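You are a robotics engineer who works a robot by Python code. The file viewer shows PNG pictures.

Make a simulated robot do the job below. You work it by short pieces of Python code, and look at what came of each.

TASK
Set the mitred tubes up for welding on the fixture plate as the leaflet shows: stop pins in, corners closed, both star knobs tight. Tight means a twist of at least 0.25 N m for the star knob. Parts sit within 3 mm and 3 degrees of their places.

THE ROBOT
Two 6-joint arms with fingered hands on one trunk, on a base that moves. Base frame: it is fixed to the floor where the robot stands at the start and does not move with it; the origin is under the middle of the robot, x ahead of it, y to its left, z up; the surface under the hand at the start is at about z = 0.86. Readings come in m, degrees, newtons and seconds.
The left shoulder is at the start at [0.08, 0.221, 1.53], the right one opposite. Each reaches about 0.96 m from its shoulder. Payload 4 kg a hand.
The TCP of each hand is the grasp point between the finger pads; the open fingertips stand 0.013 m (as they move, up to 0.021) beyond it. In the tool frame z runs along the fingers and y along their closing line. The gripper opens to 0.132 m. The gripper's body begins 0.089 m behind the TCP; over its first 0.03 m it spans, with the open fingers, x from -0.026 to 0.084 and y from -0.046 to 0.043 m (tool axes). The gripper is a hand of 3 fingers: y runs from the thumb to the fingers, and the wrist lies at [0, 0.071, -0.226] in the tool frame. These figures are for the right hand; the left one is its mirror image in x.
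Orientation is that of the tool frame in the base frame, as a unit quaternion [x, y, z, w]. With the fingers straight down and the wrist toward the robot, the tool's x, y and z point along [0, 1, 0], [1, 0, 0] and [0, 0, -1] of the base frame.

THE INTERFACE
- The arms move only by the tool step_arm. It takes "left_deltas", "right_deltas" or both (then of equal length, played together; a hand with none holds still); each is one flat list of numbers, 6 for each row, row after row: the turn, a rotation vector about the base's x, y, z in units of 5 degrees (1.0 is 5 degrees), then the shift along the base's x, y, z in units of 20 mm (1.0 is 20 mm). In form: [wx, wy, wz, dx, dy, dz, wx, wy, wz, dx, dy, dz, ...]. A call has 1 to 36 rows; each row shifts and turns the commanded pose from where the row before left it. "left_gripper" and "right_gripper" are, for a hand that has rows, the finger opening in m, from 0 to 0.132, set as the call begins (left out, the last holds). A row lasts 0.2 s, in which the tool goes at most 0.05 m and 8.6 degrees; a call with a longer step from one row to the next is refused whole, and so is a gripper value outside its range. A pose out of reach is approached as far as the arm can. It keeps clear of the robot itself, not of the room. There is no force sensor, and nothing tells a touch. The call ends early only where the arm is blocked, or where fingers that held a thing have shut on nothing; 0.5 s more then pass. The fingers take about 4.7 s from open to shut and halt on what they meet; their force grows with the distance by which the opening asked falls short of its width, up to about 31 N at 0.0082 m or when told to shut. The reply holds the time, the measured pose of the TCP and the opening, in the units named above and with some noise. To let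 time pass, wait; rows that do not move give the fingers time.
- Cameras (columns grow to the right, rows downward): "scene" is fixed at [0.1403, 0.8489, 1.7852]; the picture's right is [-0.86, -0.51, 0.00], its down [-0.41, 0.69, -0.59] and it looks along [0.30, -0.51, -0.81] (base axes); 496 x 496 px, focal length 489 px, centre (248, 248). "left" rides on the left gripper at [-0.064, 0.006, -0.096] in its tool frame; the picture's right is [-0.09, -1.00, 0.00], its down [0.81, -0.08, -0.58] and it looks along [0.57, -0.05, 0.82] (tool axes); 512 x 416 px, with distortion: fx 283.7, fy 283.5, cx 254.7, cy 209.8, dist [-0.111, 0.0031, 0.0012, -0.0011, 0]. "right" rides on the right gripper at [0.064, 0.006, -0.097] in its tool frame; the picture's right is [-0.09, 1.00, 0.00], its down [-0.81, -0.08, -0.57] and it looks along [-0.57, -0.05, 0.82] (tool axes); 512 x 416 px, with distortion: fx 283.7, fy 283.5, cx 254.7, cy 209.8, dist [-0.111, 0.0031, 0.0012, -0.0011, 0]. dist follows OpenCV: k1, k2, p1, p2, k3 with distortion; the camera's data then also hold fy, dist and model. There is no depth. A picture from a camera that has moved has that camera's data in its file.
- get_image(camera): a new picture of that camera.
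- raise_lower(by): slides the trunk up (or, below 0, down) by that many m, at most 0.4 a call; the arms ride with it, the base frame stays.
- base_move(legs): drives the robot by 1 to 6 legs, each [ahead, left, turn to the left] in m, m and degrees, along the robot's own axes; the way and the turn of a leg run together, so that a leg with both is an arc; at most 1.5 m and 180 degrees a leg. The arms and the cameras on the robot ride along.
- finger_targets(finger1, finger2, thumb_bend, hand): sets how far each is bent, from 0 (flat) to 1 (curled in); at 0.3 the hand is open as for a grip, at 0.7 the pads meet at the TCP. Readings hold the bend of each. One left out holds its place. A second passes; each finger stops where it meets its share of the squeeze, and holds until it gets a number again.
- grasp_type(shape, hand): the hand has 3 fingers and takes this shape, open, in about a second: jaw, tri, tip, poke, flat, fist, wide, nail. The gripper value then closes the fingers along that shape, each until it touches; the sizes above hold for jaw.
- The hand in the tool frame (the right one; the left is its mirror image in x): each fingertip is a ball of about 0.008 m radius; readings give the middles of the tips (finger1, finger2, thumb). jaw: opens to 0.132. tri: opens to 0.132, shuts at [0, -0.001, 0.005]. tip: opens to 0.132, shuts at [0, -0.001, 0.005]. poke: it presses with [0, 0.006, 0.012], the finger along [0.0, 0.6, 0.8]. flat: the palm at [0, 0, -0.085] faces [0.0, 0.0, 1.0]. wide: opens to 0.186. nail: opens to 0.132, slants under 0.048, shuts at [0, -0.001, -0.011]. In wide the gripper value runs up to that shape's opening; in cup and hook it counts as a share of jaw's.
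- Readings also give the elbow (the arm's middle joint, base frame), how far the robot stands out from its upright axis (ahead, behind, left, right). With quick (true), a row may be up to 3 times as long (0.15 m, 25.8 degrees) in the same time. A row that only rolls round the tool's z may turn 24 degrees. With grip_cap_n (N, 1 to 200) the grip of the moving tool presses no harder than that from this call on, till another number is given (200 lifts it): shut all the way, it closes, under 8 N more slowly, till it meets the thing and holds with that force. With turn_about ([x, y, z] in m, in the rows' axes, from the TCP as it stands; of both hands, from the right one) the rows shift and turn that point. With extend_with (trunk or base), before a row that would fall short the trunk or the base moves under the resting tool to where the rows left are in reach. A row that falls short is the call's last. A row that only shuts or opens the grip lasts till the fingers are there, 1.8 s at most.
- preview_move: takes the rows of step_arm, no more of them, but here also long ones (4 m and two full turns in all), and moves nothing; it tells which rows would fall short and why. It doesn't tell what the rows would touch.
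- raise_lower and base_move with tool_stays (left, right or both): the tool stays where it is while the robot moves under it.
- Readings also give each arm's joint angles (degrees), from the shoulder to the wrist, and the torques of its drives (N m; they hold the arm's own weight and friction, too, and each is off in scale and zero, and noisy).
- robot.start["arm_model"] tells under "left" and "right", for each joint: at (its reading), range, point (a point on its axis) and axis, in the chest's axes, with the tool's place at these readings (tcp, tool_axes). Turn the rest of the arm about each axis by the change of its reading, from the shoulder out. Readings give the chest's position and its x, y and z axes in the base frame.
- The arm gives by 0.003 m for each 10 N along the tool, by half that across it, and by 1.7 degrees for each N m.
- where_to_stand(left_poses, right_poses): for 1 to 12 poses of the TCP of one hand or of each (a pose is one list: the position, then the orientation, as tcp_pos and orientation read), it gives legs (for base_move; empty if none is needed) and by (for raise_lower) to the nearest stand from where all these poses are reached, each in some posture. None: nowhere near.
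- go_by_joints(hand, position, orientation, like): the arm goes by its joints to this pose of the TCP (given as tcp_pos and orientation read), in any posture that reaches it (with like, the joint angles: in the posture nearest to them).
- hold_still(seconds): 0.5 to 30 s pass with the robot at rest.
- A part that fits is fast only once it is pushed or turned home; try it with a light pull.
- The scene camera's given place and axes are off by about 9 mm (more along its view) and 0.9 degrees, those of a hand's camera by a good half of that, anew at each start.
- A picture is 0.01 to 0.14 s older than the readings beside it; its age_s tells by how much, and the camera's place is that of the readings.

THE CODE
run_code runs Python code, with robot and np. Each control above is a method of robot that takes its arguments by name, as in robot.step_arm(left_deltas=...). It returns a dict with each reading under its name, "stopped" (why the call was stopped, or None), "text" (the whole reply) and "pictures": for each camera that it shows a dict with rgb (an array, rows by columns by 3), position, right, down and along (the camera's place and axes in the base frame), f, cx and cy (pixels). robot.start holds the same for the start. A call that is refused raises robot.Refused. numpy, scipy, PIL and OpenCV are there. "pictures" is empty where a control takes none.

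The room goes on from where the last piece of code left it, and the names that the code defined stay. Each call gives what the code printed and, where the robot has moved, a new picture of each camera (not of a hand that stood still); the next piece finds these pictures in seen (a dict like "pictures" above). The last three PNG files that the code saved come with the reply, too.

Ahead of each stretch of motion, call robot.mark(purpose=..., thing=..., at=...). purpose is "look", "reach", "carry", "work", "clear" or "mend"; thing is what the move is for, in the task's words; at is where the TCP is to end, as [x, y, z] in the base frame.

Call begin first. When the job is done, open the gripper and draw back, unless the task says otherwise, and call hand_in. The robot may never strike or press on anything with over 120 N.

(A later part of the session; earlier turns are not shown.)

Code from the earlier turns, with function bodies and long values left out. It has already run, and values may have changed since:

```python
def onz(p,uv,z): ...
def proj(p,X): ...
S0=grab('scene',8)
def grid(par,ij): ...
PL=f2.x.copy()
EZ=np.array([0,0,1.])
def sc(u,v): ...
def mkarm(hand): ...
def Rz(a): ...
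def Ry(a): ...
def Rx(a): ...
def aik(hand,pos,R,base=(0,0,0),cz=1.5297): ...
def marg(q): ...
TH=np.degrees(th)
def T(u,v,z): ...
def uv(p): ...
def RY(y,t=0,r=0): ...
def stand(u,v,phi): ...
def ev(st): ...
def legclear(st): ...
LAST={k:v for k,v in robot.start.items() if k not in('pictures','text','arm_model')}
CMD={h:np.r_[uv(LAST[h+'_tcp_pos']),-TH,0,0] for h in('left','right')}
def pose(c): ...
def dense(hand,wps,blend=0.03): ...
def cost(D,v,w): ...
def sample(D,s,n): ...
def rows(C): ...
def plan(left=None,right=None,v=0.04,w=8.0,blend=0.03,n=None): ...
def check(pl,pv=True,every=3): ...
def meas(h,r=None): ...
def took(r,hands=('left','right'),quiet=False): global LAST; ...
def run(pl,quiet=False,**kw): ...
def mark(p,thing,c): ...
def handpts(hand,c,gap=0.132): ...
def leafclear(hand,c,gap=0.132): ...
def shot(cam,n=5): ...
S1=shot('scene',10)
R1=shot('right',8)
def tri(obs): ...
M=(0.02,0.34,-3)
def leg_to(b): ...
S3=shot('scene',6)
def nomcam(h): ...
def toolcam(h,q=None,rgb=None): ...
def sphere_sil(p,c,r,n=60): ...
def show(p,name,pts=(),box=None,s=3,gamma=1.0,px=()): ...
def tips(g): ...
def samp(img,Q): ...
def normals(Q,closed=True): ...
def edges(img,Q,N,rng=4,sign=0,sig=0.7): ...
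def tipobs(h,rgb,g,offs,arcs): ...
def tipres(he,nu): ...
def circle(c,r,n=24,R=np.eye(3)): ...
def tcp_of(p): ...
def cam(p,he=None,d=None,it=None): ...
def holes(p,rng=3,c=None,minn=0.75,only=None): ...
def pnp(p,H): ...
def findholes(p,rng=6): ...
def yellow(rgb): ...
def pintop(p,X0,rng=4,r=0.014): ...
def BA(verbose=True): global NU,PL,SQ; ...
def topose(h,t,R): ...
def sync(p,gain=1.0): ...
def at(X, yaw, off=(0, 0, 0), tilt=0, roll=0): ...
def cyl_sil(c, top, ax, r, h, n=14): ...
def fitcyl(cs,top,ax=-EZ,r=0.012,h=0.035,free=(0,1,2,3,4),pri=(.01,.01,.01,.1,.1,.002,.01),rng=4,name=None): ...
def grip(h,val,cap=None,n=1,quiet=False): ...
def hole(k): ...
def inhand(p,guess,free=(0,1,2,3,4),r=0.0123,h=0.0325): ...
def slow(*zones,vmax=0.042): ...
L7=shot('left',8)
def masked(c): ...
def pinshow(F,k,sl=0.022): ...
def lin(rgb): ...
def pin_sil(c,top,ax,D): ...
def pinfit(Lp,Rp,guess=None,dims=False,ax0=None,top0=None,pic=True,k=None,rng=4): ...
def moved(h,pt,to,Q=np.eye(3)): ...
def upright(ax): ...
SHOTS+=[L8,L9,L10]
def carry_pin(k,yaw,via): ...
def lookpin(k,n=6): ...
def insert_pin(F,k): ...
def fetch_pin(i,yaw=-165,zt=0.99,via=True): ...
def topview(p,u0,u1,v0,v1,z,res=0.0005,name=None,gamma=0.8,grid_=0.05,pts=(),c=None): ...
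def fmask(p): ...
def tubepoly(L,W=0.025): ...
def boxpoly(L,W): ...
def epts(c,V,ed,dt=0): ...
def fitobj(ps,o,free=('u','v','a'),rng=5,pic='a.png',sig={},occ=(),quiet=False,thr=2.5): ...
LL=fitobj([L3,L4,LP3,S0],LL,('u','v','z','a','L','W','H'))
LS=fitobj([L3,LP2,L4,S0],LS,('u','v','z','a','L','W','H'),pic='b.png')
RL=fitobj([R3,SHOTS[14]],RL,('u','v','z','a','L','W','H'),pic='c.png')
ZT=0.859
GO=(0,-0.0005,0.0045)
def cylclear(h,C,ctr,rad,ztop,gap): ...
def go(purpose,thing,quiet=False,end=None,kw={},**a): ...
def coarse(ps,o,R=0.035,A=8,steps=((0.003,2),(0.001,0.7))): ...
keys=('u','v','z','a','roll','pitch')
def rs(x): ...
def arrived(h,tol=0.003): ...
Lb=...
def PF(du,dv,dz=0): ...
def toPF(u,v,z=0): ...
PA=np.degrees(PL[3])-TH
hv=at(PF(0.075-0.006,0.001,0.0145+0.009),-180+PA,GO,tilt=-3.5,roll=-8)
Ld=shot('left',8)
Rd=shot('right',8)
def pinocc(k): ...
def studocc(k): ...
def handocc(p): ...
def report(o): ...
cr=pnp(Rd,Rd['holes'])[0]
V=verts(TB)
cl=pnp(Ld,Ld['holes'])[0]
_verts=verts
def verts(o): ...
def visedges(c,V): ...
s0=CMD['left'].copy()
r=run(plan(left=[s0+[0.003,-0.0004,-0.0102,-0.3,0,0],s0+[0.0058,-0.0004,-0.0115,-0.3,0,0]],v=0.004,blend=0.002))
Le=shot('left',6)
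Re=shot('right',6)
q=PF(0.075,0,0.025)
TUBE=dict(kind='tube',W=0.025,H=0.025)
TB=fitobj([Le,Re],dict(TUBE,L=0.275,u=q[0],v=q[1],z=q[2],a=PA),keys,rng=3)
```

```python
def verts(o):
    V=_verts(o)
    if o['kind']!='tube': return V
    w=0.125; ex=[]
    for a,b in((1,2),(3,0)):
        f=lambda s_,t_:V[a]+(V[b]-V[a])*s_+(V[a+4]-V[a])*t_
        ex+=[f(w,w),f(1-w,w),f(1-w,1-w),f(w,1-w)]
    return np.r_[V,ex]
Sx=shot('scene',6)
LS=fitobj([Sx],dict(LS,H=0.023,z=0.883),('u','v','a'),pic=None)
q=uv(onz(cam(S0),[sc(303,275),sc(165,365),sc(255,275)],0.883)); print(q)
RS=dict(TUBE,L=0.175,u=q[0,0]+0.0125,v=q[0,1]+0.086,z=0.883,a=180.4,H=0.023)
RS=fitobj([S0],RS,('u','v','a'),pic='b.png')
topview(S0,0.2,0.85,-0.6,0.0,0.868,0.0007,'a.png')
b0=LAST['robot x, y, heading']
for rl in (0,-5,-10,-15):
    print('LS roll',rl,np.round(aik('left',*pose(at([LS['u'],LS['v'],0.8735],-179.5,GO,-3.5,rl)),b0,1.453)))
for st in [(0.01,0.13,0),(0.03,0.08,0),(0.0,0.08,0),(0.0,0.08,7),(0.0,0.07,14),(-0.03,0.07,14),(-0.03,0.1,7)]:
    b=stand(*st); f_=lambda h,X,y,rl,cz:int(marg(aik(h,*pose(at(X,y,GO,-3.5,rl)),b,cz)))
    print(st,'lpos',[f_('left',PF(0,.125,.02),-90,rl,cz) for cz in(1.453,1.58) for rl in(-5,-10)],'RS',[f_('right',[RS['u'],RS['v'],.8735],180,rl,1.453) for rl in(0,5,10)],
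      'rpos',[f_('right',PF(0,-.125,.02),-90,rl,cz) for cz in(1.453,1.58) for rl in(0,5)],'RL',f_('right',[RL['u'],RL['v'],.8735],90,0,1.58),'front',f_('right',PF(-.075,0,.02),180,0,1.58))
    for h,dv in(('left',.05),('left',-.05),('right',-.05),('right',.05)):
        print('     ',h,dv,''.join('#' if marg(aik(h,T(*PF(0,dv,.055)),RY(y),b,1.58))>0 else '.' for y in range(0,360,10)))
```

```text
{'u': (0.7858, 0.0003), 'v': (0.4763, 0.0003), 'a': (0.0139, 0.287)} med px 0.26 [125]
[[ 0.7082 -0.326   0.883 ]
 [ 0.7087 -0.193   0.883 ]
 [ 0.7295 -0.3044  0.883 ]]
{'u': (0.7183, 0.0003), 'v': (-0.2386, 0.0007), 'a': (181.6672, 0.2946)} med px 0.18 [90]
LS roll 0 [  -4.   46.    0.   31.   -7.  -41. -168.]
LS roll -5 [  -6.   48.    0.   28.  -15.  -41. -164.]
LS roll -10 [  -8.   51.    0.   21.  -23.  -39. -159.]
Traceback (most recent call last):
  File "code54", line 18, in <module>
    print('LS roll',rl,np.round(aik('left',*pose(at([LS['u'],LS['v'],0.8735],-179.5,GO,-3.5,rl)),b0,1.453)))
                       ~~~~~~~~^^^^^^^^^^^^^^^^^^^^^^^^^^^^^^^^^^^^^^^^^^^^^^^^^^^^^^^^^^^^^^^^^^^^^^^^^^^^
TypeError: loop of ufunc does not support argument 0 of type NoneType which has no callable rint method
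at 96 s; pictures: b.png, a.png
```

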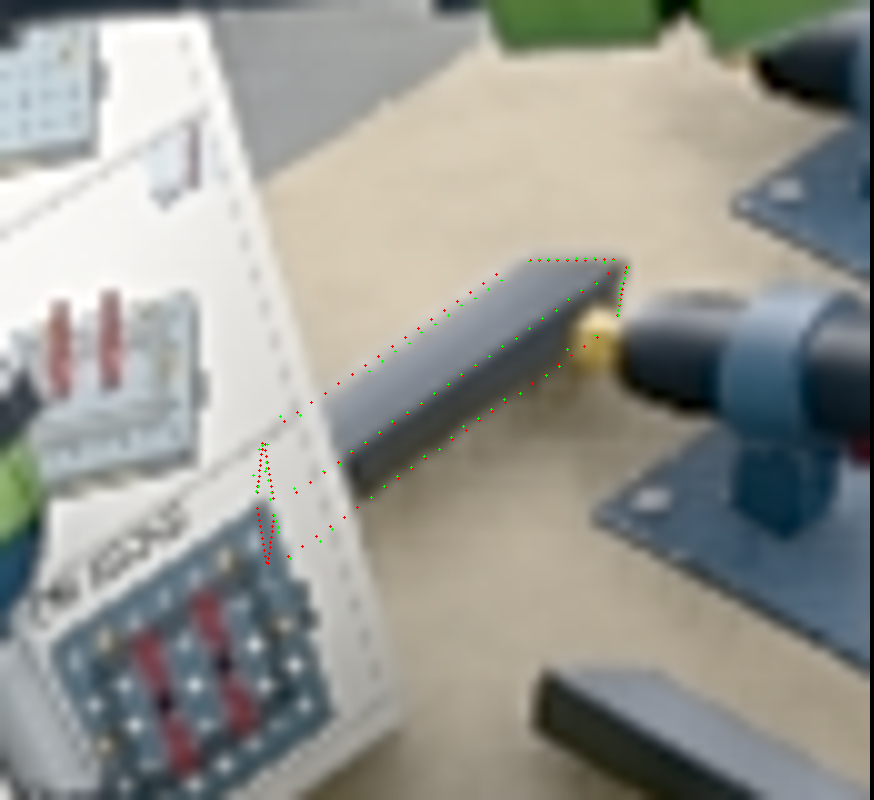

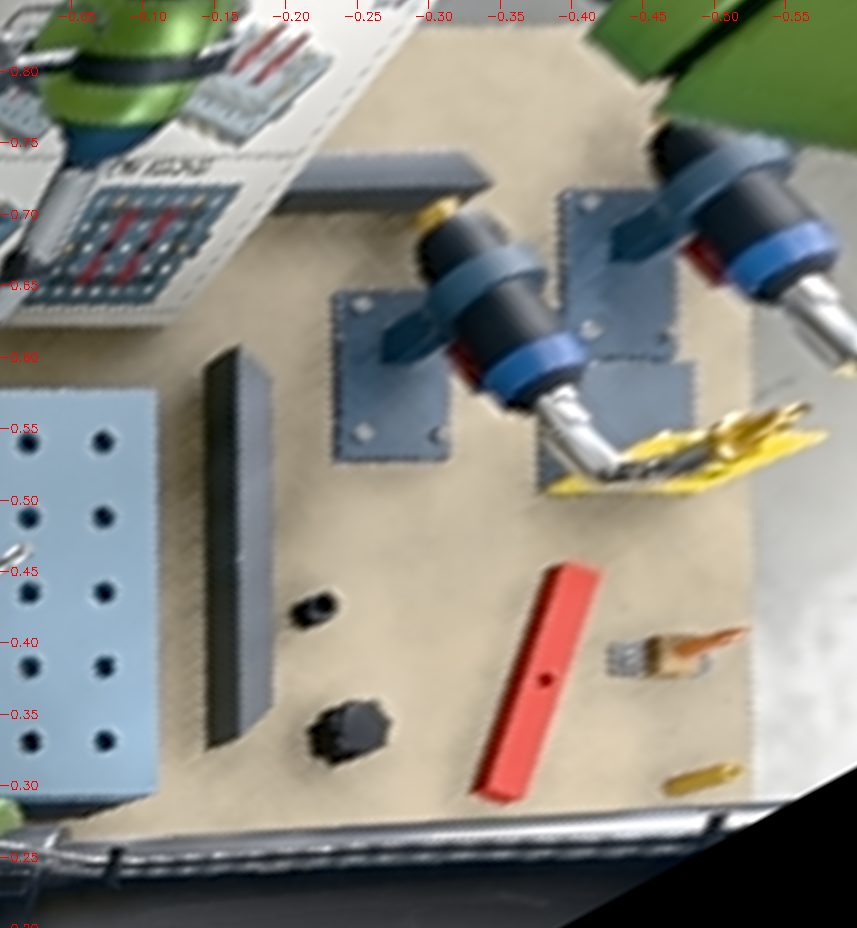

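```python
for st in [(0.01,0.13,0),(0.03,0.08,0),(0.0,0.08,0),(0.0,0.08,7),(0.0,0.07,14),(-0.03,0.07,14),(-0.03,0.1,7),(-0.03,0.13,0)]:
    b=stand(*st); f_=lambda h,X,y,rl,cz:int(marg(aik(h,*pose(at(X,y,GO,-3.5,rl)),b,cz)))
    print(st,'lpos',[f_('left',PF(0,.125,.02),-90,rl,cz) for cz in(1.453,1.58) for rl in(0,-5)],'RS',[f_('right',[RS['u'],RS['v'],.8735],180,rl,1.453) for rl in(0,5,10)],
      'rpos',[f_('right',PF(0,-.125,.02),-90,rl,cz) for cz in(1.453,1.58) for rl in(0,5)],'RL',f_('right',[RL['u'],RL['v'],.8735],90,0,1.58),'front',f_('right',PF(-.075,0,.02),180,0,1.58))
    for h,dv in(('left',.05),('left',-.05),('right',-.05),('right',.05)):
        print('     ',h,dv,''.join('#' if marg(aik(h,T(*PF(0,dv,.055)),RY(y),b,1.58))>0 else '.' for y in range(0,360,10)))
```

```text
(0.01, 0.13, 0) lpos [-7, -10, 9, 7] RS [10, 8, 5] rpos [11, 14, 28, 32] RL 28 front 31
      left 0.05 ....###########.###########.........
      left -0.05 ..############.############.........
      right -0.05 .........############.###########...
      right 0.05 ..........############.############.
(0.03, 0.08, 0) lpos [-4, -7, 13, 10] RS [4, 2, 0] rpos [15, 12, 33, 32] RL 29 front 34
      left 0.05 .....###########.###########........
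      left -0.05 ...###########.############.........
      right -0.05 ..........###########.############..
      right 0.05 ...........############.###########.
(0.0, 0.08, 0) lpos [-2, -5, 14, 11] RS [4, 1, 0] rpos [15, 16, 33, 36] RL 27 front 37
      left 0.05 .....###########.###########........
      left -0.05 ...###########..###########.........
      right -0.05 ..........###########.############..
      right 0.05 ..........############.#############
(0.0, 0.08, 7) lpos [-2, -5, 14, 11] RS [5, 3, 1] rpos [15, 12, 32, 33] RL 29 front 33
      left 0.05 .....###########.###########........
      left -0.05 ...############.############........
      right -0.05 ..........###########.###########...
      right 0.05 ...........###########.############.
(0.0, 0.07, 14) lpos [0, -3, 16, 13] RS [6, 4, 2] rpos [11, 9, 32, 29] RL 30 front 31
      left 0.05 ....############.############.......
      left -0.05 ...############.############........
      right -0.05 ..........###########.###########...
      right 0.05 ...........############.###########.
(-0.03, 0.07, 14) lpos [0, -1, 17, 15] RS [6, 4, 1] rpos [14, 13, 31, 33] RL 29 front 33
      left 0.05 ....############.############.......
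      left -0.05 ..#############.#############.......
      right -0.05 ..........###########.###########...
      right 0.05 ...........###########.############.
(-0.03, 0.1, 7) lpos [-2, -5, 14, 11] RS [8, 5, 3] rpos [12, 16, 29, 34] RL 27 front 34
      left 0.05 ....############.###########........
      left -0.05 ..#############.############........
      right -0.05 .........############.###########...
      right 0.05 ..........############.############.
(-0.03, 0.13, 0) lpos [-5, -8, 11, 9] RS [0, 3, 4] rpos [10, 14, 27, 31] RL 24 front 35
      left 0.05 ....###########.############........
      left -0.05 ..############.#############........
      right -0.05 .........###########.############...
      right 0.05 .........#############.############.
at 96 s; pictures: none, as the robot has not moved
```

```python
for st in [(0.03,0.06,7),(0.02,0.06,14),(0.03,0.08,10),(0.04,0.09,10),(0.02,0.08,14)]:
  for cz in (1.55,1.58):
    b=stand(*st); f_=lambda h,X,y,rl:int(marg(aik(h,*pose(at(X,y,GO,-3.5,rl)),b,cz)))
    print(st,cz,'lpos',[f_('left',PF(0,.125,z),-90,0) for z in(.02,.08)],'RS',[f_('right',[RS['u'],RS['v'],.8735],180,rl) for rl in(0,-5)],
      'rpos',f_('right',PF(0,-.125,.02),-90,0),'RL',f_('right',[RL['u'],RL['v'],.8735],90,0),'front',f_('right',PF(-.075,0,.02),180,0),'Lstud',[f_('left',PF(0,.05,.08),y,0) for y in(-90,90)],'Lstrap',[f_('left',[.39,.6,.868],y,0) for y in(-90,90)],'Rstud',[f_('right',PF(0,-.05,.08),y,0) for y in(-90,90)])
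s0=CMD['left'].copy()
g=at([LS['u'],LS['v'],0.8735],-179.6,GO,tilt=-3.5,roll=0)
hv=g+[0,0,0.04,0,0,0]
args=dict(left=[np.r_[s0[:2],0.99],np.r_[0.60,0.335,0.985,-179.6,-3.5,-4],np.r_[g[:2],0.955,g[3:]],hv],v=slow((s0,0.01,0.015),(hv,0.0,0.015)),blend=[0.03,0.12,0.035])
pl=plan(**args); check(pl); print(min(leafclear('left',c,0.06) for c in pl['left']))
mark('clear','long mitred tube',s0+[0,0,0.05,0,0,0]); grip('left',0.038,quiet=True)
r=go('reach','short mitred tube',end=g,kw=dict(left_gripper=0.055),**args)
La=shot('left',5); Sx=shot('scene',5)
LS.update(H=0.024,W=0.025,L=0.175,z=0.8835)
LS2=fitobj([La,Sx],LS,('u','v','a'))
```

```text
(0.03, 0.06, 7) 1.55 lpos [10, 2] RS [7, 10] rpos 26 RL 24 front 28 Lstud [-3, 19] Lstrap [28, 7] Rstud [21, -12]
(0.03, 0.06, 7) 1.58 lpos [15, 6] RS [4, 2] rpos 32 RL 28 front 34 Lstud [0, 23] Lstrap [25, 13] Rstud [26, -7]
(0.02, 0.06, 14) 1.55 lpos [11, 3] RS [9, 12] rpos 24 RL 25 front 26 Lstud [-1, 19] Lstrap [26, 11] Rstud [18, -12]
(0.02, 0.06, 14) 1.58 lpos [15, 7] RS [7, 6] rpos 30 RL 29 front 31 Lstud [2, 23] Lstrap [22, 11] Rstud [23, -8]
(0.03, 0.08, 10) 1.55 lpos [9, 1] RS [11, 11] rpos 24 RL 26 front 25 Lstud [-4, 21] Lstrap [29, 8] Rstud [18, -11]
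(0.03, 0.08, 10) 1.58 lpos [13, 5] RS [6, 4] rpos 30 RL 30 front 30 Lstud [0, 25] Lstrap [25, 13] Rstud [23, -7]
(0.04, 0.09, 10) 1.55 lpos [8, 0] RS [12, 12] rpos 23 RL 27 front 23 Lstud [-5, 22] Lstrap [30, 7] Rstud [16, -11]
(0.04, 0.09, 10) 1.58 lpos [12, 4] RS [8, 6] rpos 28 RL 31 front 28 Lstud [-1, 26] Lstrap [27, 12] Rstud [21, -7]
(0.02, 0.08, 14) 1.55 lpos [10, 2] RS [12, 11] rpos 24 RL 27 front 24 Lstud [-2, 21] Lstrap [27, 10] Rstud [17, -11]
(0.02, 0.08, 14) 1.58 lpos [14, 6] RS [6, 4] rpos 29 RL 31 front 29 Lstud [1, 25] Lstrap [23, 13] Rstud [22, -7]
left 17 rows; margins [22, 22, 23, 25, 25, 26, 27, 25, 21, 17, 14, 11, 8, 5, 2, 1, 1, 2] end q [  -4.   43.    0.   44.   -6.  -51. -170.]
every row is in reach
left fingertips at the last pose, as now bent (base frame): [[0.862, 0.291, 0.914], [0.857, 0.267, 0.915], [0.894, 0.271, 0.914]]
0.052766186078824565
left 17 rows; margins [22, 22, 23, 25, 25, 26, 27, 25, 21, 17, 14, 11, 8, 5, 2, 1, 1, 2] end q [  -4.   43.    0.   44.   -6.  -51. -170.]
t101.0 left [   0.7865    0.4753    0.9189 -179.5848   -3.3098    0.3054] err mm [ 0.9 -0.9  0.9] deg [0.02 0.19 0.31] gap 0.0554 chest z 1.4521
{'u': (0.7849, 0.0001), 'v': (0.4758, 0.0002), 'a': (0.5369, 0.0819)} med px 0.26 [40, 88]
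at 101 s; pictures: scene, left, a.png
```

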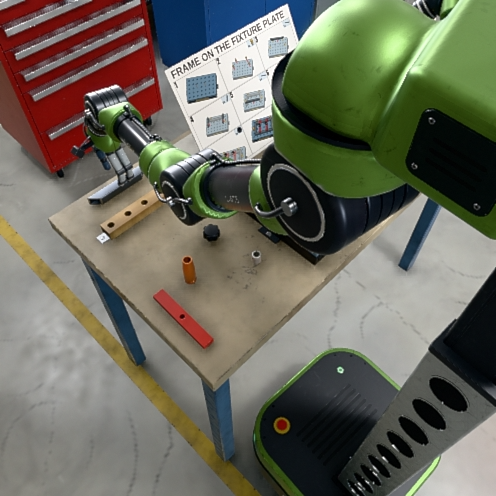

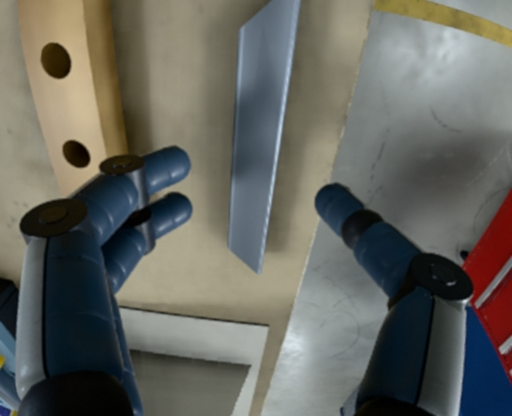

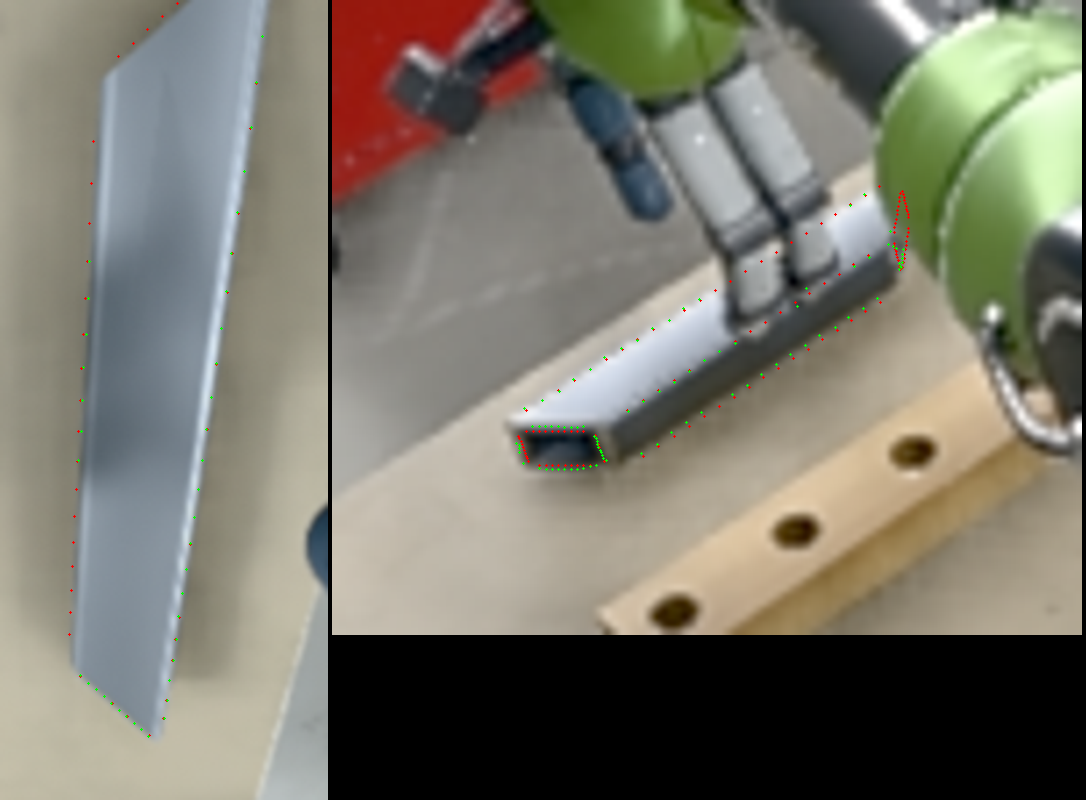

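```python
o=fitobj([La],LS,('u','v','a','z','W'),thr=1.2,pic='b.png')
sync(La,0.5)
g=at([LS2['u']+0.0003,LS2['v']-0.028,0.873],-180+LS2['a'],GO,tilt=-3.5,roll=0)
r=go('reach','short mitred tube',left=[g+[0,0.003,0.015,0,0,0],g],v=0.011,blend=0.012)
La=shot('left',5); o=fitobj([La],LS2,('u','v','a'),pic=None)
if arrived('left') and abs(o['u']-LS2['u'])<0.002:
    r=grip('left',0.0,200); Lb=shot('left',5); o=fitobj([Lb],LS2,('u','v','a'))
```

```text
{'u': (0.7857, 0.0001), 'v': (0.4745, 0.0002), 'a': (0.5627, 0.0802), 'z': (0.8824, 0.0002), 'W': (0.0235, 0.0001)} med px 0.12 [54]
sync left [ 0.8 -1.3  1.3] [0.02 0.13 0.26]
left 7 rows; margins [2, 2, 3, 4, 5, 5, 3, 2] end q [  -7.   48.    0.   28.  -10.  -40. -164.]
t103.5 left [   0.7847    0.4476    0.8766 -179.2513   -3.5991   -0.0795] err mm [-0.3 -0.2 -0.9] deg [ 0.21 -0.1  -0.08] gap 0.0554 chest z 1.4509
{'u': (0.7847, 0.0001), 'v': (0.4762, 0.0002), 'a': (0.607, 0.0952)} med px 0.13 [31]
t106.0 left [   0.7846    0.4476    0.8767 -179.2513   -3.5991   -0.0795] err mm [-0.4 -0.2 -0.8] deg [ 0.21 -0.1  -0.08] gap 0.0221 chest z 1.4509
[[-0.0123, 0.0161, 0.0053], [0.0122, 0.0173, 0.0051], [0.0006, -0.0192, 0.0019]] [0.65, 0.65, 0.62] [-0.26, 28.44, -1.46, 9.18, 0.04, 0.18, -0.2]
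{'u': (0.7849, 0.0001), 'v': (0.4746, 0.0003), 'a': (0.8026, 0.1001)} med px 0.18 [28]
at 106 s; pictures: scene, left, b.png, a.png
```

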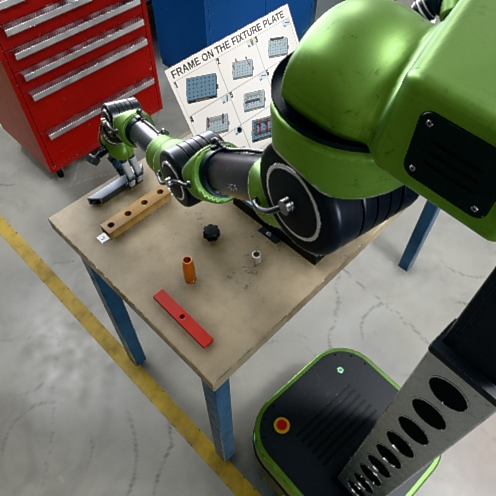

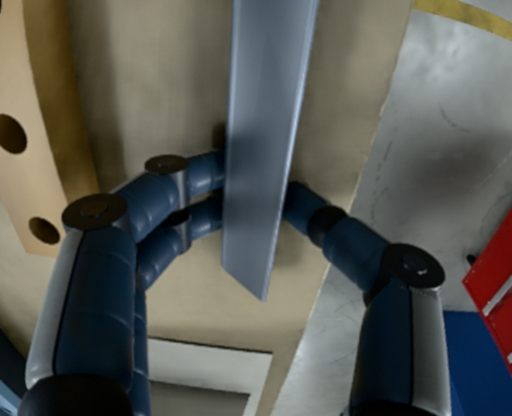

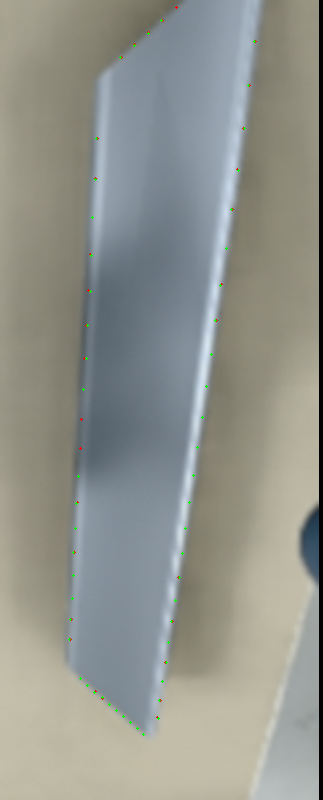

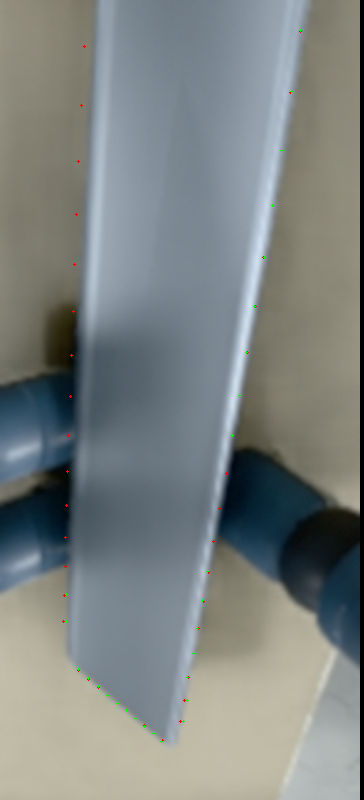

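```python
sync(Lb,0.6)
B=(0.02,0.075,12); s0=CMD['left'].copy()
mid=np.array([0.53,0.33,0.99,-128,-3.5,0])
for f_ in (0,0.5,1):
    b=stand(*(np.array(M)*(1-f_)+np.array(B)*f_))
    print([np.round(aik(h,*pose(c),b,1.567)) for h,c in(('left',mid),('right',CMD['right']))])
LSO=(-0.0275,-0.0005,0.0045)
fin=at(PF(0,0.125,0.014),-90+PA,LSO,tilt=-3.5)
r=go('carry','short mitred tube',end=fin,left=[s0+[-0.005,0,0.075,0,0,0],mid],v=slow((s0,0.0,0.01),vmax=0.035),blend=0.045)
Lb2=shot('left',3)
if r['left_finger_gap']>0.018:
    took(robot.raise_lower(by=0.115,tool_stays='both'))
    r=took(robot.base_move(legs=[leg_to(stand(*B))],tool_stays='both')); print(r['robot x, y, heading'],stand(*B))
```

```text
sync left [-0.3 -0.5 -0.4] [ 0.22 -0.11  0.04]
[array([-32.,  14.,   0.,  84., -37., -95., -97.]), array([ 48.,  18.,   0.,  85.,  42., -97., 122.])]
[array([ -24.,    9.,    0.,   90.,  -35.,  -87., -110.]), array([ 47.,   1.,   0., 106.,  41., -95., 131.])]
[array([ -15.,   10.,    0.,   89.,  -30.,  -78., -124.]), array([ 41., -13.,   0., 120.,  37., -87., 141.])]
left 13 rows; margins [3, 4, 6, 5, 7, 14, 22, 28, 30, 26, 20, 13, 8, 5] end q [ -32.   17.    0.   99.  -39. -109. -108.]
t109.8 left [   0.5299    0.331     0.989  -128.196    -3.789    -0.1929] err mm [-0.1  1.  -1. ] deg [-0.2  -0.29 -0.19] gap 0.0226 chest z 1.4506
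t112.0 left [   0.53      0.3311    0.9886 -128.196    -3.789    -0.1929] err mm [ 0.   1.1 -1.4] deg [-0.2  -0.29 -0.19] gap 0.0226 chest z 1.5624
t112.0 right [   0.4467   -0.1907    1.0396 -160.2096    0.0105  -14.0684] err mm [-0.7  1.  -0.9] deg [ 0.05  0.01 -0.08] gap 0.132 chest z 1.5624
t117.9 left [   0.5297    0.3311    0.9895 -127.8418   -3.3311   -0.0448] err mm [-0.3  1.1 -0.5] deg [ 0.16  0.17 -0.04] gap 0.0223 chest z 1.5621
t117.9 right [   0.4475   -0.1902    1.0414 -160.2465   -0.3117  -14.2563] err mm [0.1 1.5 0.9] deg [ 0.01 -0.31 -0.27] gap 0.132 chest z 1.5621
[0.0381, 0.0727, -1.4] (np.float64(0.03725209307236741), np.float64(0.06809758851624392), np.float64(-1.7489985470092737))
at 118 s; pictures: scene, left
```

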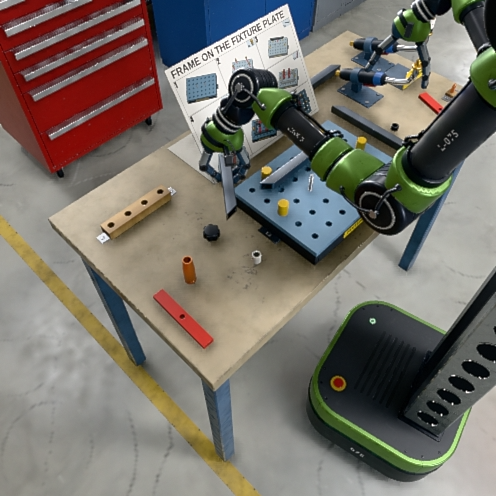

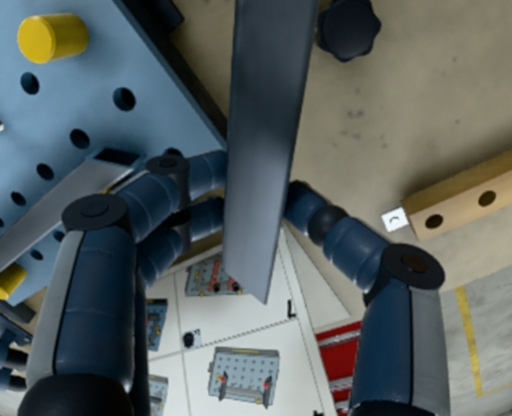

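```python
def look(*cams,n=6):
    out=[]
    for h in cams:
        p=shot(h,n); findholes(p,2 if h=='scene' else 5); out.append(p)
    return out
Lf,Rf,Sf=look('left','right','scene')
TUBE=dict(kind='tube',W=0.0245,H=0.024)
q=PF(0.075,0,0.0245)
BK=fitobj([Lf,Rf,Sf],dict(TUBE,L=0.2745,u=q[0],v=q[1],z=q[2],a=PA),('u','v','a','z','L'),rng=3,pic='b.png',occ=[pinocc((0,1))]); report(BK)
t,R=cam(Lf)['T']; q=uv(t+R@np.array(LSO))
o=fitobj([Lf,Sf],dict(TUBE,L=0.1745,u=q[0],v=q[1],z=q[2]+0.0105,a=CMD['left'][3]+180),keys,rng=4,thr=1.5); report(o); print(R.T@(T(o['u'],o['v'],o['z'])-t))
```

```text
left 3 holes; pnp corr mrad/mm [-1.4 -0.  -0.1  0.5 -0.8  0.3] rms 0.0
right 15 holes; pnp corr mrad/mm [ 0.3 -1.4 -1.  -0.4  0.  -0.6] rms 0.21
scene 9 holes; pnp corr mrad/mm [-0.1  0.3  0.4  0.  -0.3 -0.2] rms 0.03
{'u': (0.4877, 0.0001), 'v': (0.1199, 0.0003), 'a': (0.2168, 0.0584), 'z': (0.9334, 0.0003), 'L': (0.2751, 0.0007)} med px 0.31 [63, 101, 92]
plate frame mm [75.   0.7 24.3] a -0.22 pitch 0 roll 0
{'u': (0.5095, 0.0005), 'v': (0.3495, 0.0003), 'z': (0.9943, 0.0004), 'a': (52.2135, 0.0831), 'roll': (-1.0732, 1.2519), 'pitch': (-1.8733, 0.2159)} med px 0.16 [33, 56]
plate frame mm [ 98.6 230.2  85.2] a 51.78 pitch -1.87 roll -1.07
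[-0.0264 -0.0014 -0.0051]
at 118 s; pictures: b.png, a.png
```

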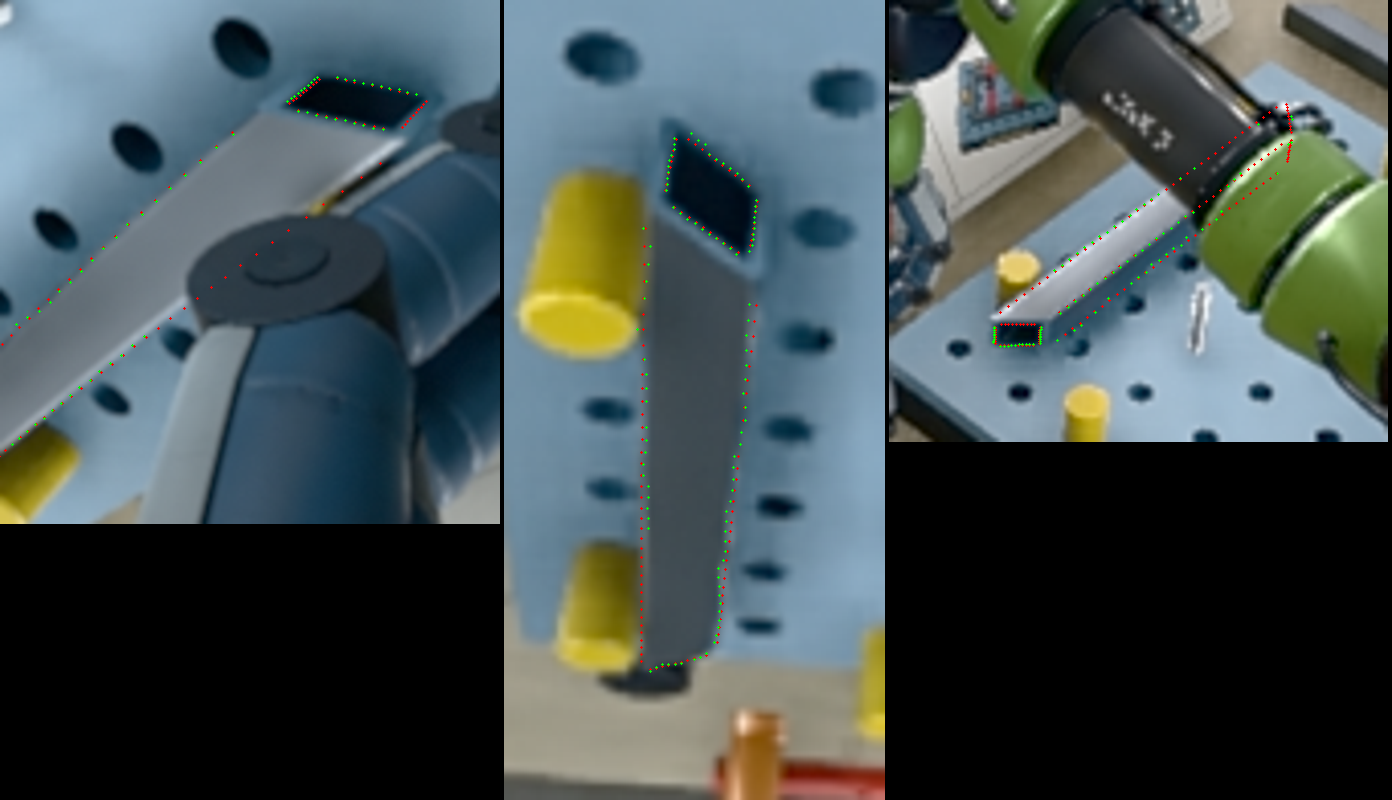

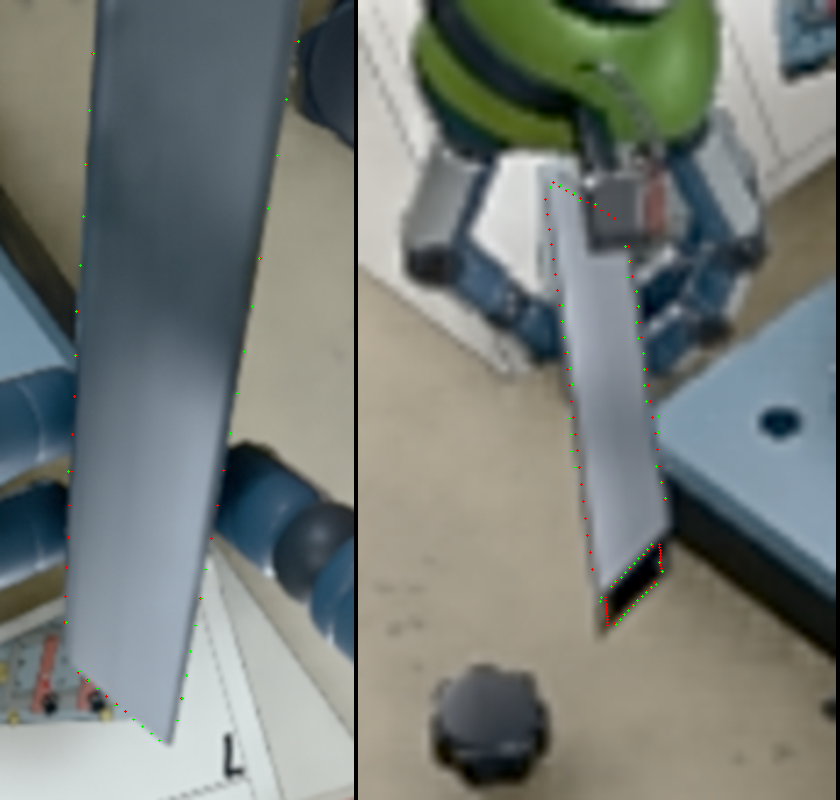

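```python
def oR(o): return Rz(np.radians(o['a']-90+TH))@Ry(np.radians(o.get('pitch',0)))@Rx(np.radians(o.get('roll',0)))
def place_pose(h,o,du,dv,dz,a,rollgain=0.5):
    o1=dict(o,roll=o.get('roll',0)*rollgain)
    return moved(h,T(o['u'],o['v'],o['z']),T(*PF(du,dv,dz)),oR(dict(a=a+PA))@oR(o1).T)
sync(Lf,0.6)
hv=place_pose('left',o,-0.008,0.1215,0.0245+0.009,90); print(hv)
r=go('carry','short mitred tube',end=fin,left=[np.r_[hv[:2],0.988,hv[3:]],hv],v=slow((hv,0.01,0.009),vmax=0.03),blend=0.018)
Lg,Rg,Sg=look('left','right','scene')
q=PF(-0.008,0.1215,0.0335)
o=fitobj([Lg,Rg,Sg],dict(TUBE,L=0.1745,u=q[0],v=q[1],z=q[2],a=90+PA),keys,rng=4,thr=1.5,occ=[pinocc((2,0)),studocc((2,2)),studocc((2,4))]); report(o)
```

```text
sync left [-0.7  2.  -0.7] [ 0.21  0.12 -0.05]
[  0.4307   0.2381   0.937  -89.5408  -2.8897  -1.9059]
left 10 rows; margins [33, 34, 28, 22, 15, 8, 4, 7, 8, 9, 10] end q [ -31.    4.    0.   88.  -36. -105.  -77.]
t120.3 left [  0.4305   0.2388   0.9363 -89.6502  -2.6305  -1.7679] err mm [-0.2  0.6 -0.7] deg [-0.11  0.26  0.14] gap 0.0227 chest z 1.5621
left 3 holes; pnp corr mrad/mm [-3.5 -4.2 -1.2  0.2 -0.7 -0.3] rms 0.05
right 15 holes; pnp corr mrad/mm [ 0.5 -0.6 -0.4 -0.1  0.2 -0.9] rms 0.14
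scene 8 holes; pnp corr mrad/mm [ 0.3  0.3  0.1  0.3 -0.5  0.2] rms 0.04
{'u': (0.4027, 0.0002), 'v': (0.2401, 0.0001), 'z': (0.9436, 0.0002), 'a': (90.18, 0.0874), 'roll': (2.434, 1.132), 'pitch': (-0.1726, 0.1365)} med px 0.29 [29, 95, 70]
plate frame mm [ -9.  121.6  34.5] a 89.74 pitch -0.17 roll 2.43
at 120 s; pictures: scene, left, a.png
```

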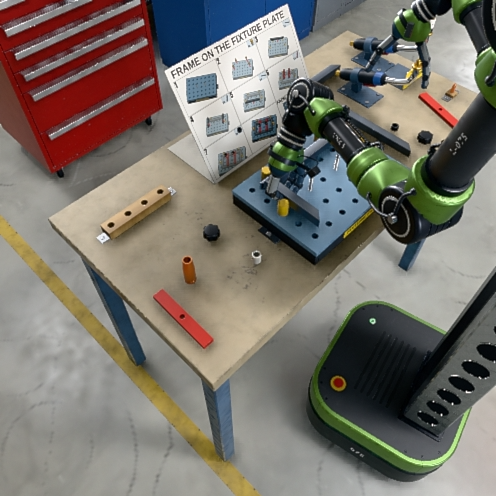

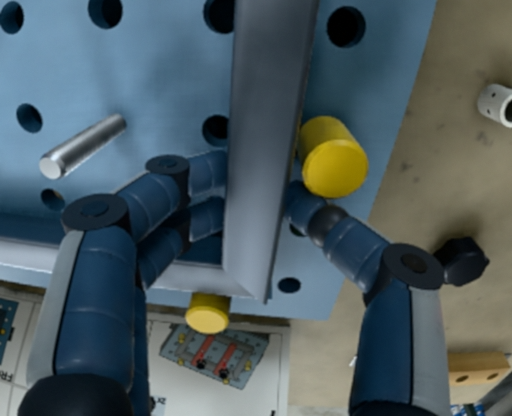

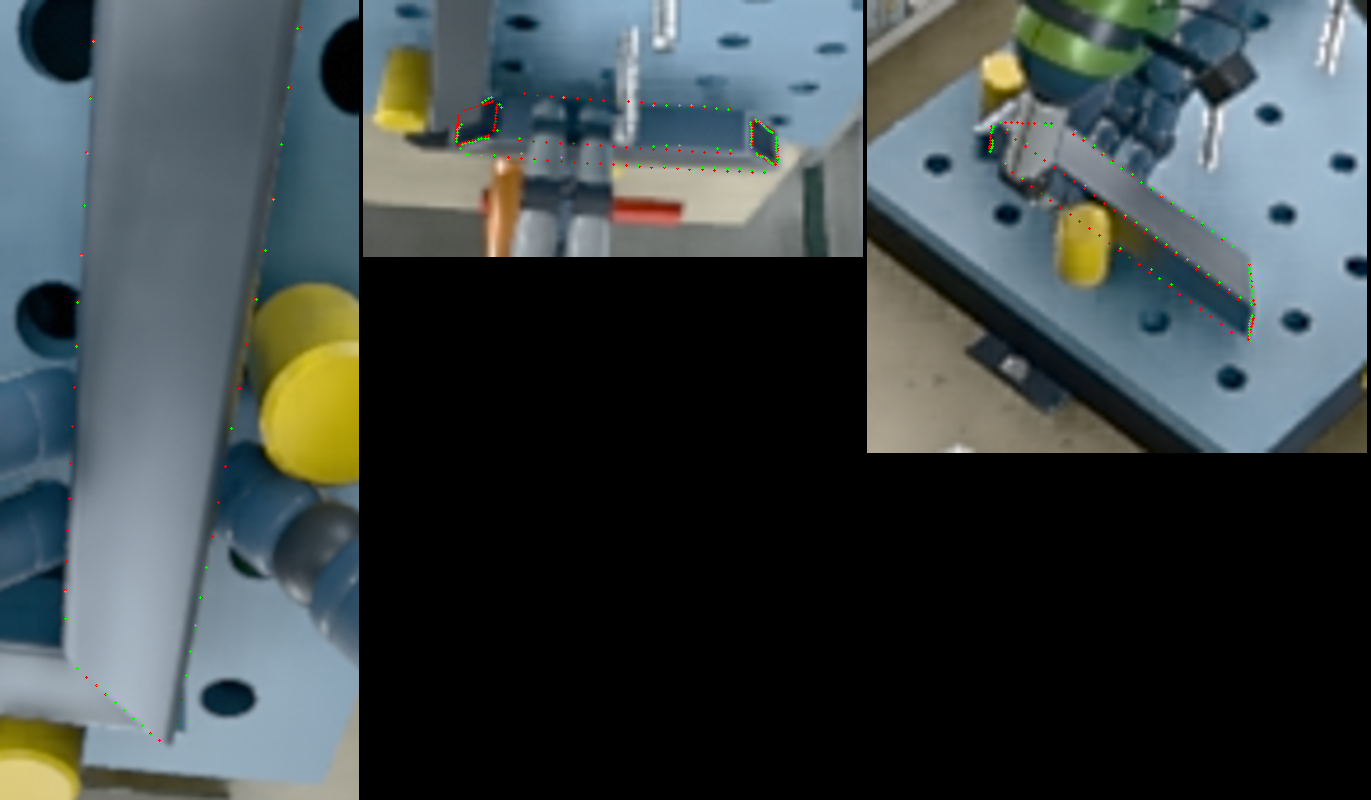

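```python
c1=place_pose('left',o,-0.004,0.1238,0.026,90,0.3); c2=place_pose('left',o,-0.0003,0.1252,0.0243,90,0.3)
r=run(plan(left=[c1,c2],v=0.004,blend=0.002)); print(r['left_joint torques'])
Lg,Rg,Sg=look('left','right','scene')
q=PF(0,0.125,0.0245)
LT_=fitobj([Lg,Rg,Sg],dict(TUBE,L=0.1745,u=q[0],v=q[1],z=q[2],a=90+PA),keys,rng=3,thr=1.5,occ=[pinocc((2,0)),studocc((2,2)),studocc((2,4))]); report(LT_)
show(Lg,'b.png',(),(170,220,330,340),6,0.8)
```

```text
t121.8 left [  0.4401   0.244    0.9254 -89.1684  -3.3718  -2.2719] err mm [ 0.8  2.2 -1.3] deg [ 0.11  0.25 -0.19] gap 0.0227 chest z 1.5621
[0.33, 13.69, -0.7, 8.68, -0.58, -0.28, -0.25]
right 15 holes; pnp corr mrad/mm [ 0.6 -0.6 -0.3 -0.2  0.2 -0.9] rms 0.15
scene 8 holes; pnp corr mrad/mm [ 0.1  0.3  0.1  0.3 -0.3  0.1] rms 0.04
{'u': (0.4114, 0.0002), 'v': (0.2426, 0.0001), 'z': (0.9335, 0.0002), 'a': (90.7822, 0.071), 'roll': (1.1256, 0.7985), 'pitch': (0.3305, 0.1417)} med px 0.26 [27, 89, 73]
plate frame mm [ -0.3 124.   24.4] a 90.35 pitch 0.33 roll 1.13
at 122 s; pictures: scene, left, a.png, b.png
```

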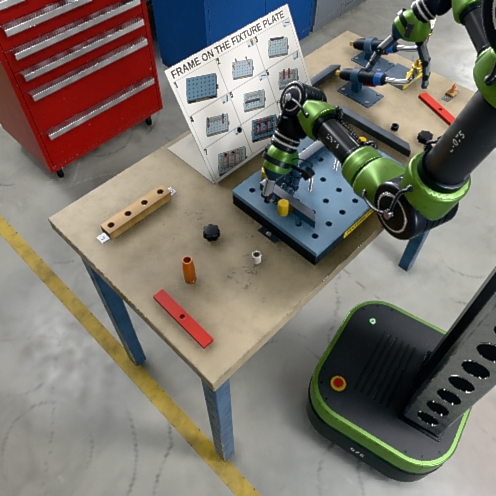

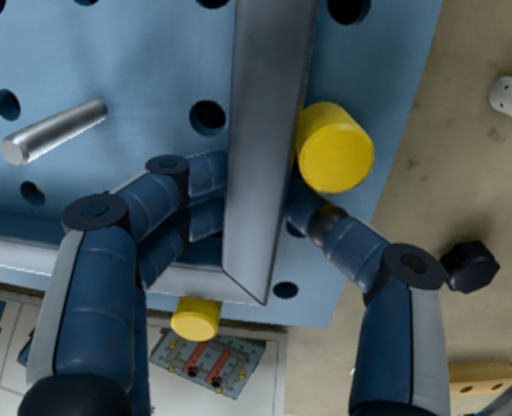

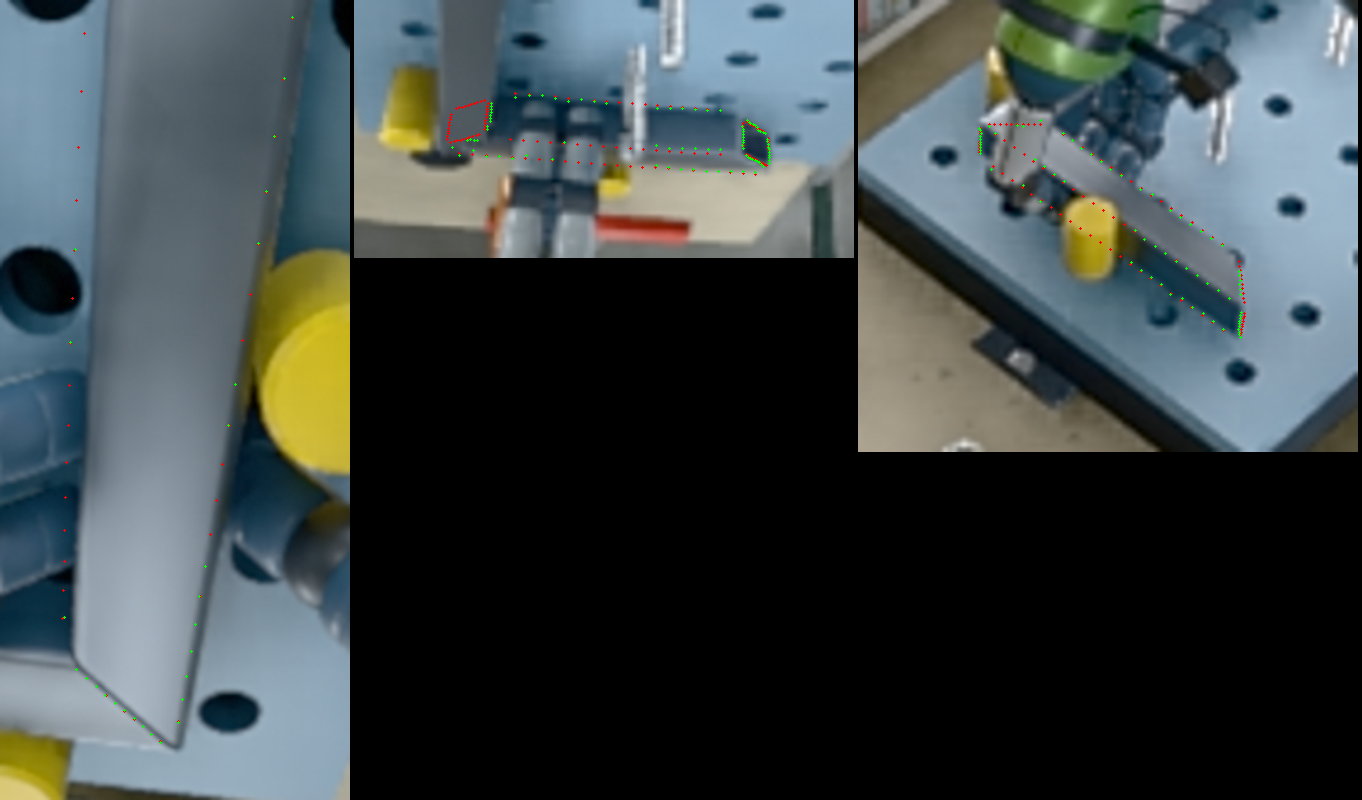

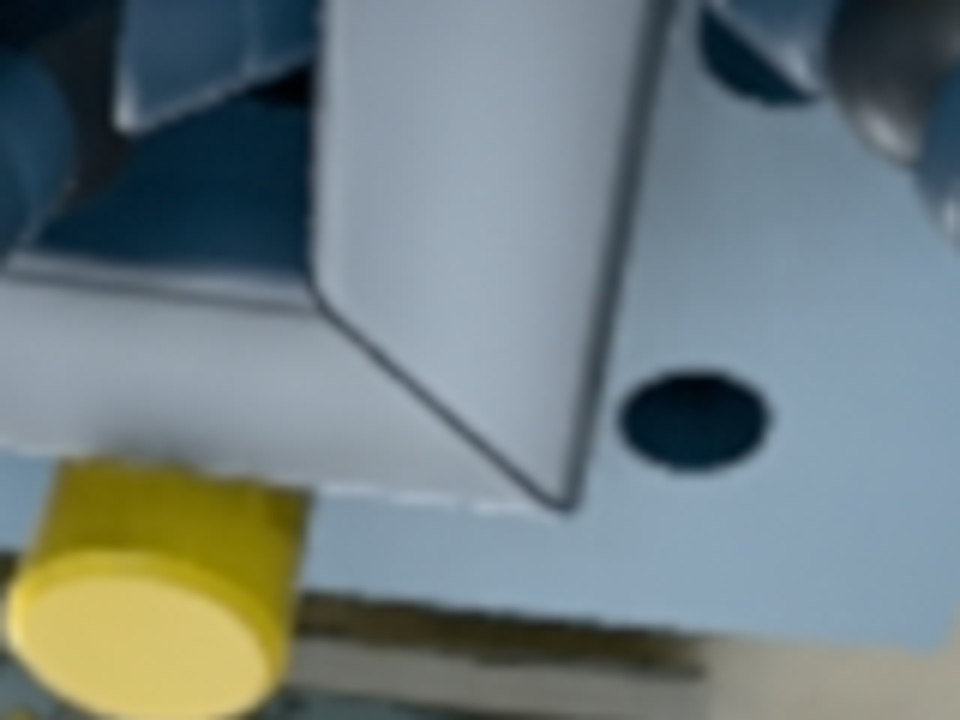

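```python
show(L7,'b.png',(),(300,300,512,416),5,0.7)
print('torch tail',tri([(cam(S0),sc(281,316)),(cam(L7),(468,372))]))
print('leaflet right edge',uv(onz(cam(R1),[(51,85)],ZT)))
Ss=S3
q=uv(onz(cam(Ss),[(153.3,295.3),(162.3,288.8),(213,339),(204.5,347.5)],0.866)); print(q)
STRAP=dict(kind='box',L=0.165,W=0.028,H=0.007,z=0.866)
SL=fitobj([S3,S1],dict(STRAP,u=q[:,0].mean(),v=q[:,1].mean(),a=90),('u','v','a','L','W','H'),pic='a.png')
SR=fitobj([S0,L7,SHOTS[14]],dict(STRAP,u=0.372,v=-0.382,a=90-18),('u','v','a','z','L','W','H'),pic='c.png')
```

```text
torch tail (array([ 0.6284, -0.1665,  0.9792]), [13.8, 13.8])
leaflet right edge [[ 0.6282 -0.1256  0.859 ]]
[[0.4708 0.6151 0.866 ]
 [0.4698 0.5906 0.866 ]
 [0.302  0.5929 0.866 ]
 [0.3003 0.618  0.866 ]]
{'u': (0.385, 0.0002), 'v': (0.606, 0.0001), 'a': (89.3618, 0.1038), 'L': (0.1716, 0.0004), 'W': (0.0298, 0.0002), 'H': (0.0007, 0.0007)} med px 0.09 [117, 121]
{'u': (0.3727, 0.0002), 'v': (-0.3771, 0.0004), 'a': (71.1703, 0.1807), 'z': (0.871, 0.0002), 'L': (0.1672, 0.0003), 'W': (0.0271, 0.0004), 'H': (0.0109, 0.0002)} med px 0.19 [124, 106, 100]
at 122 s; pictures: b.png, a.png, c.png
```

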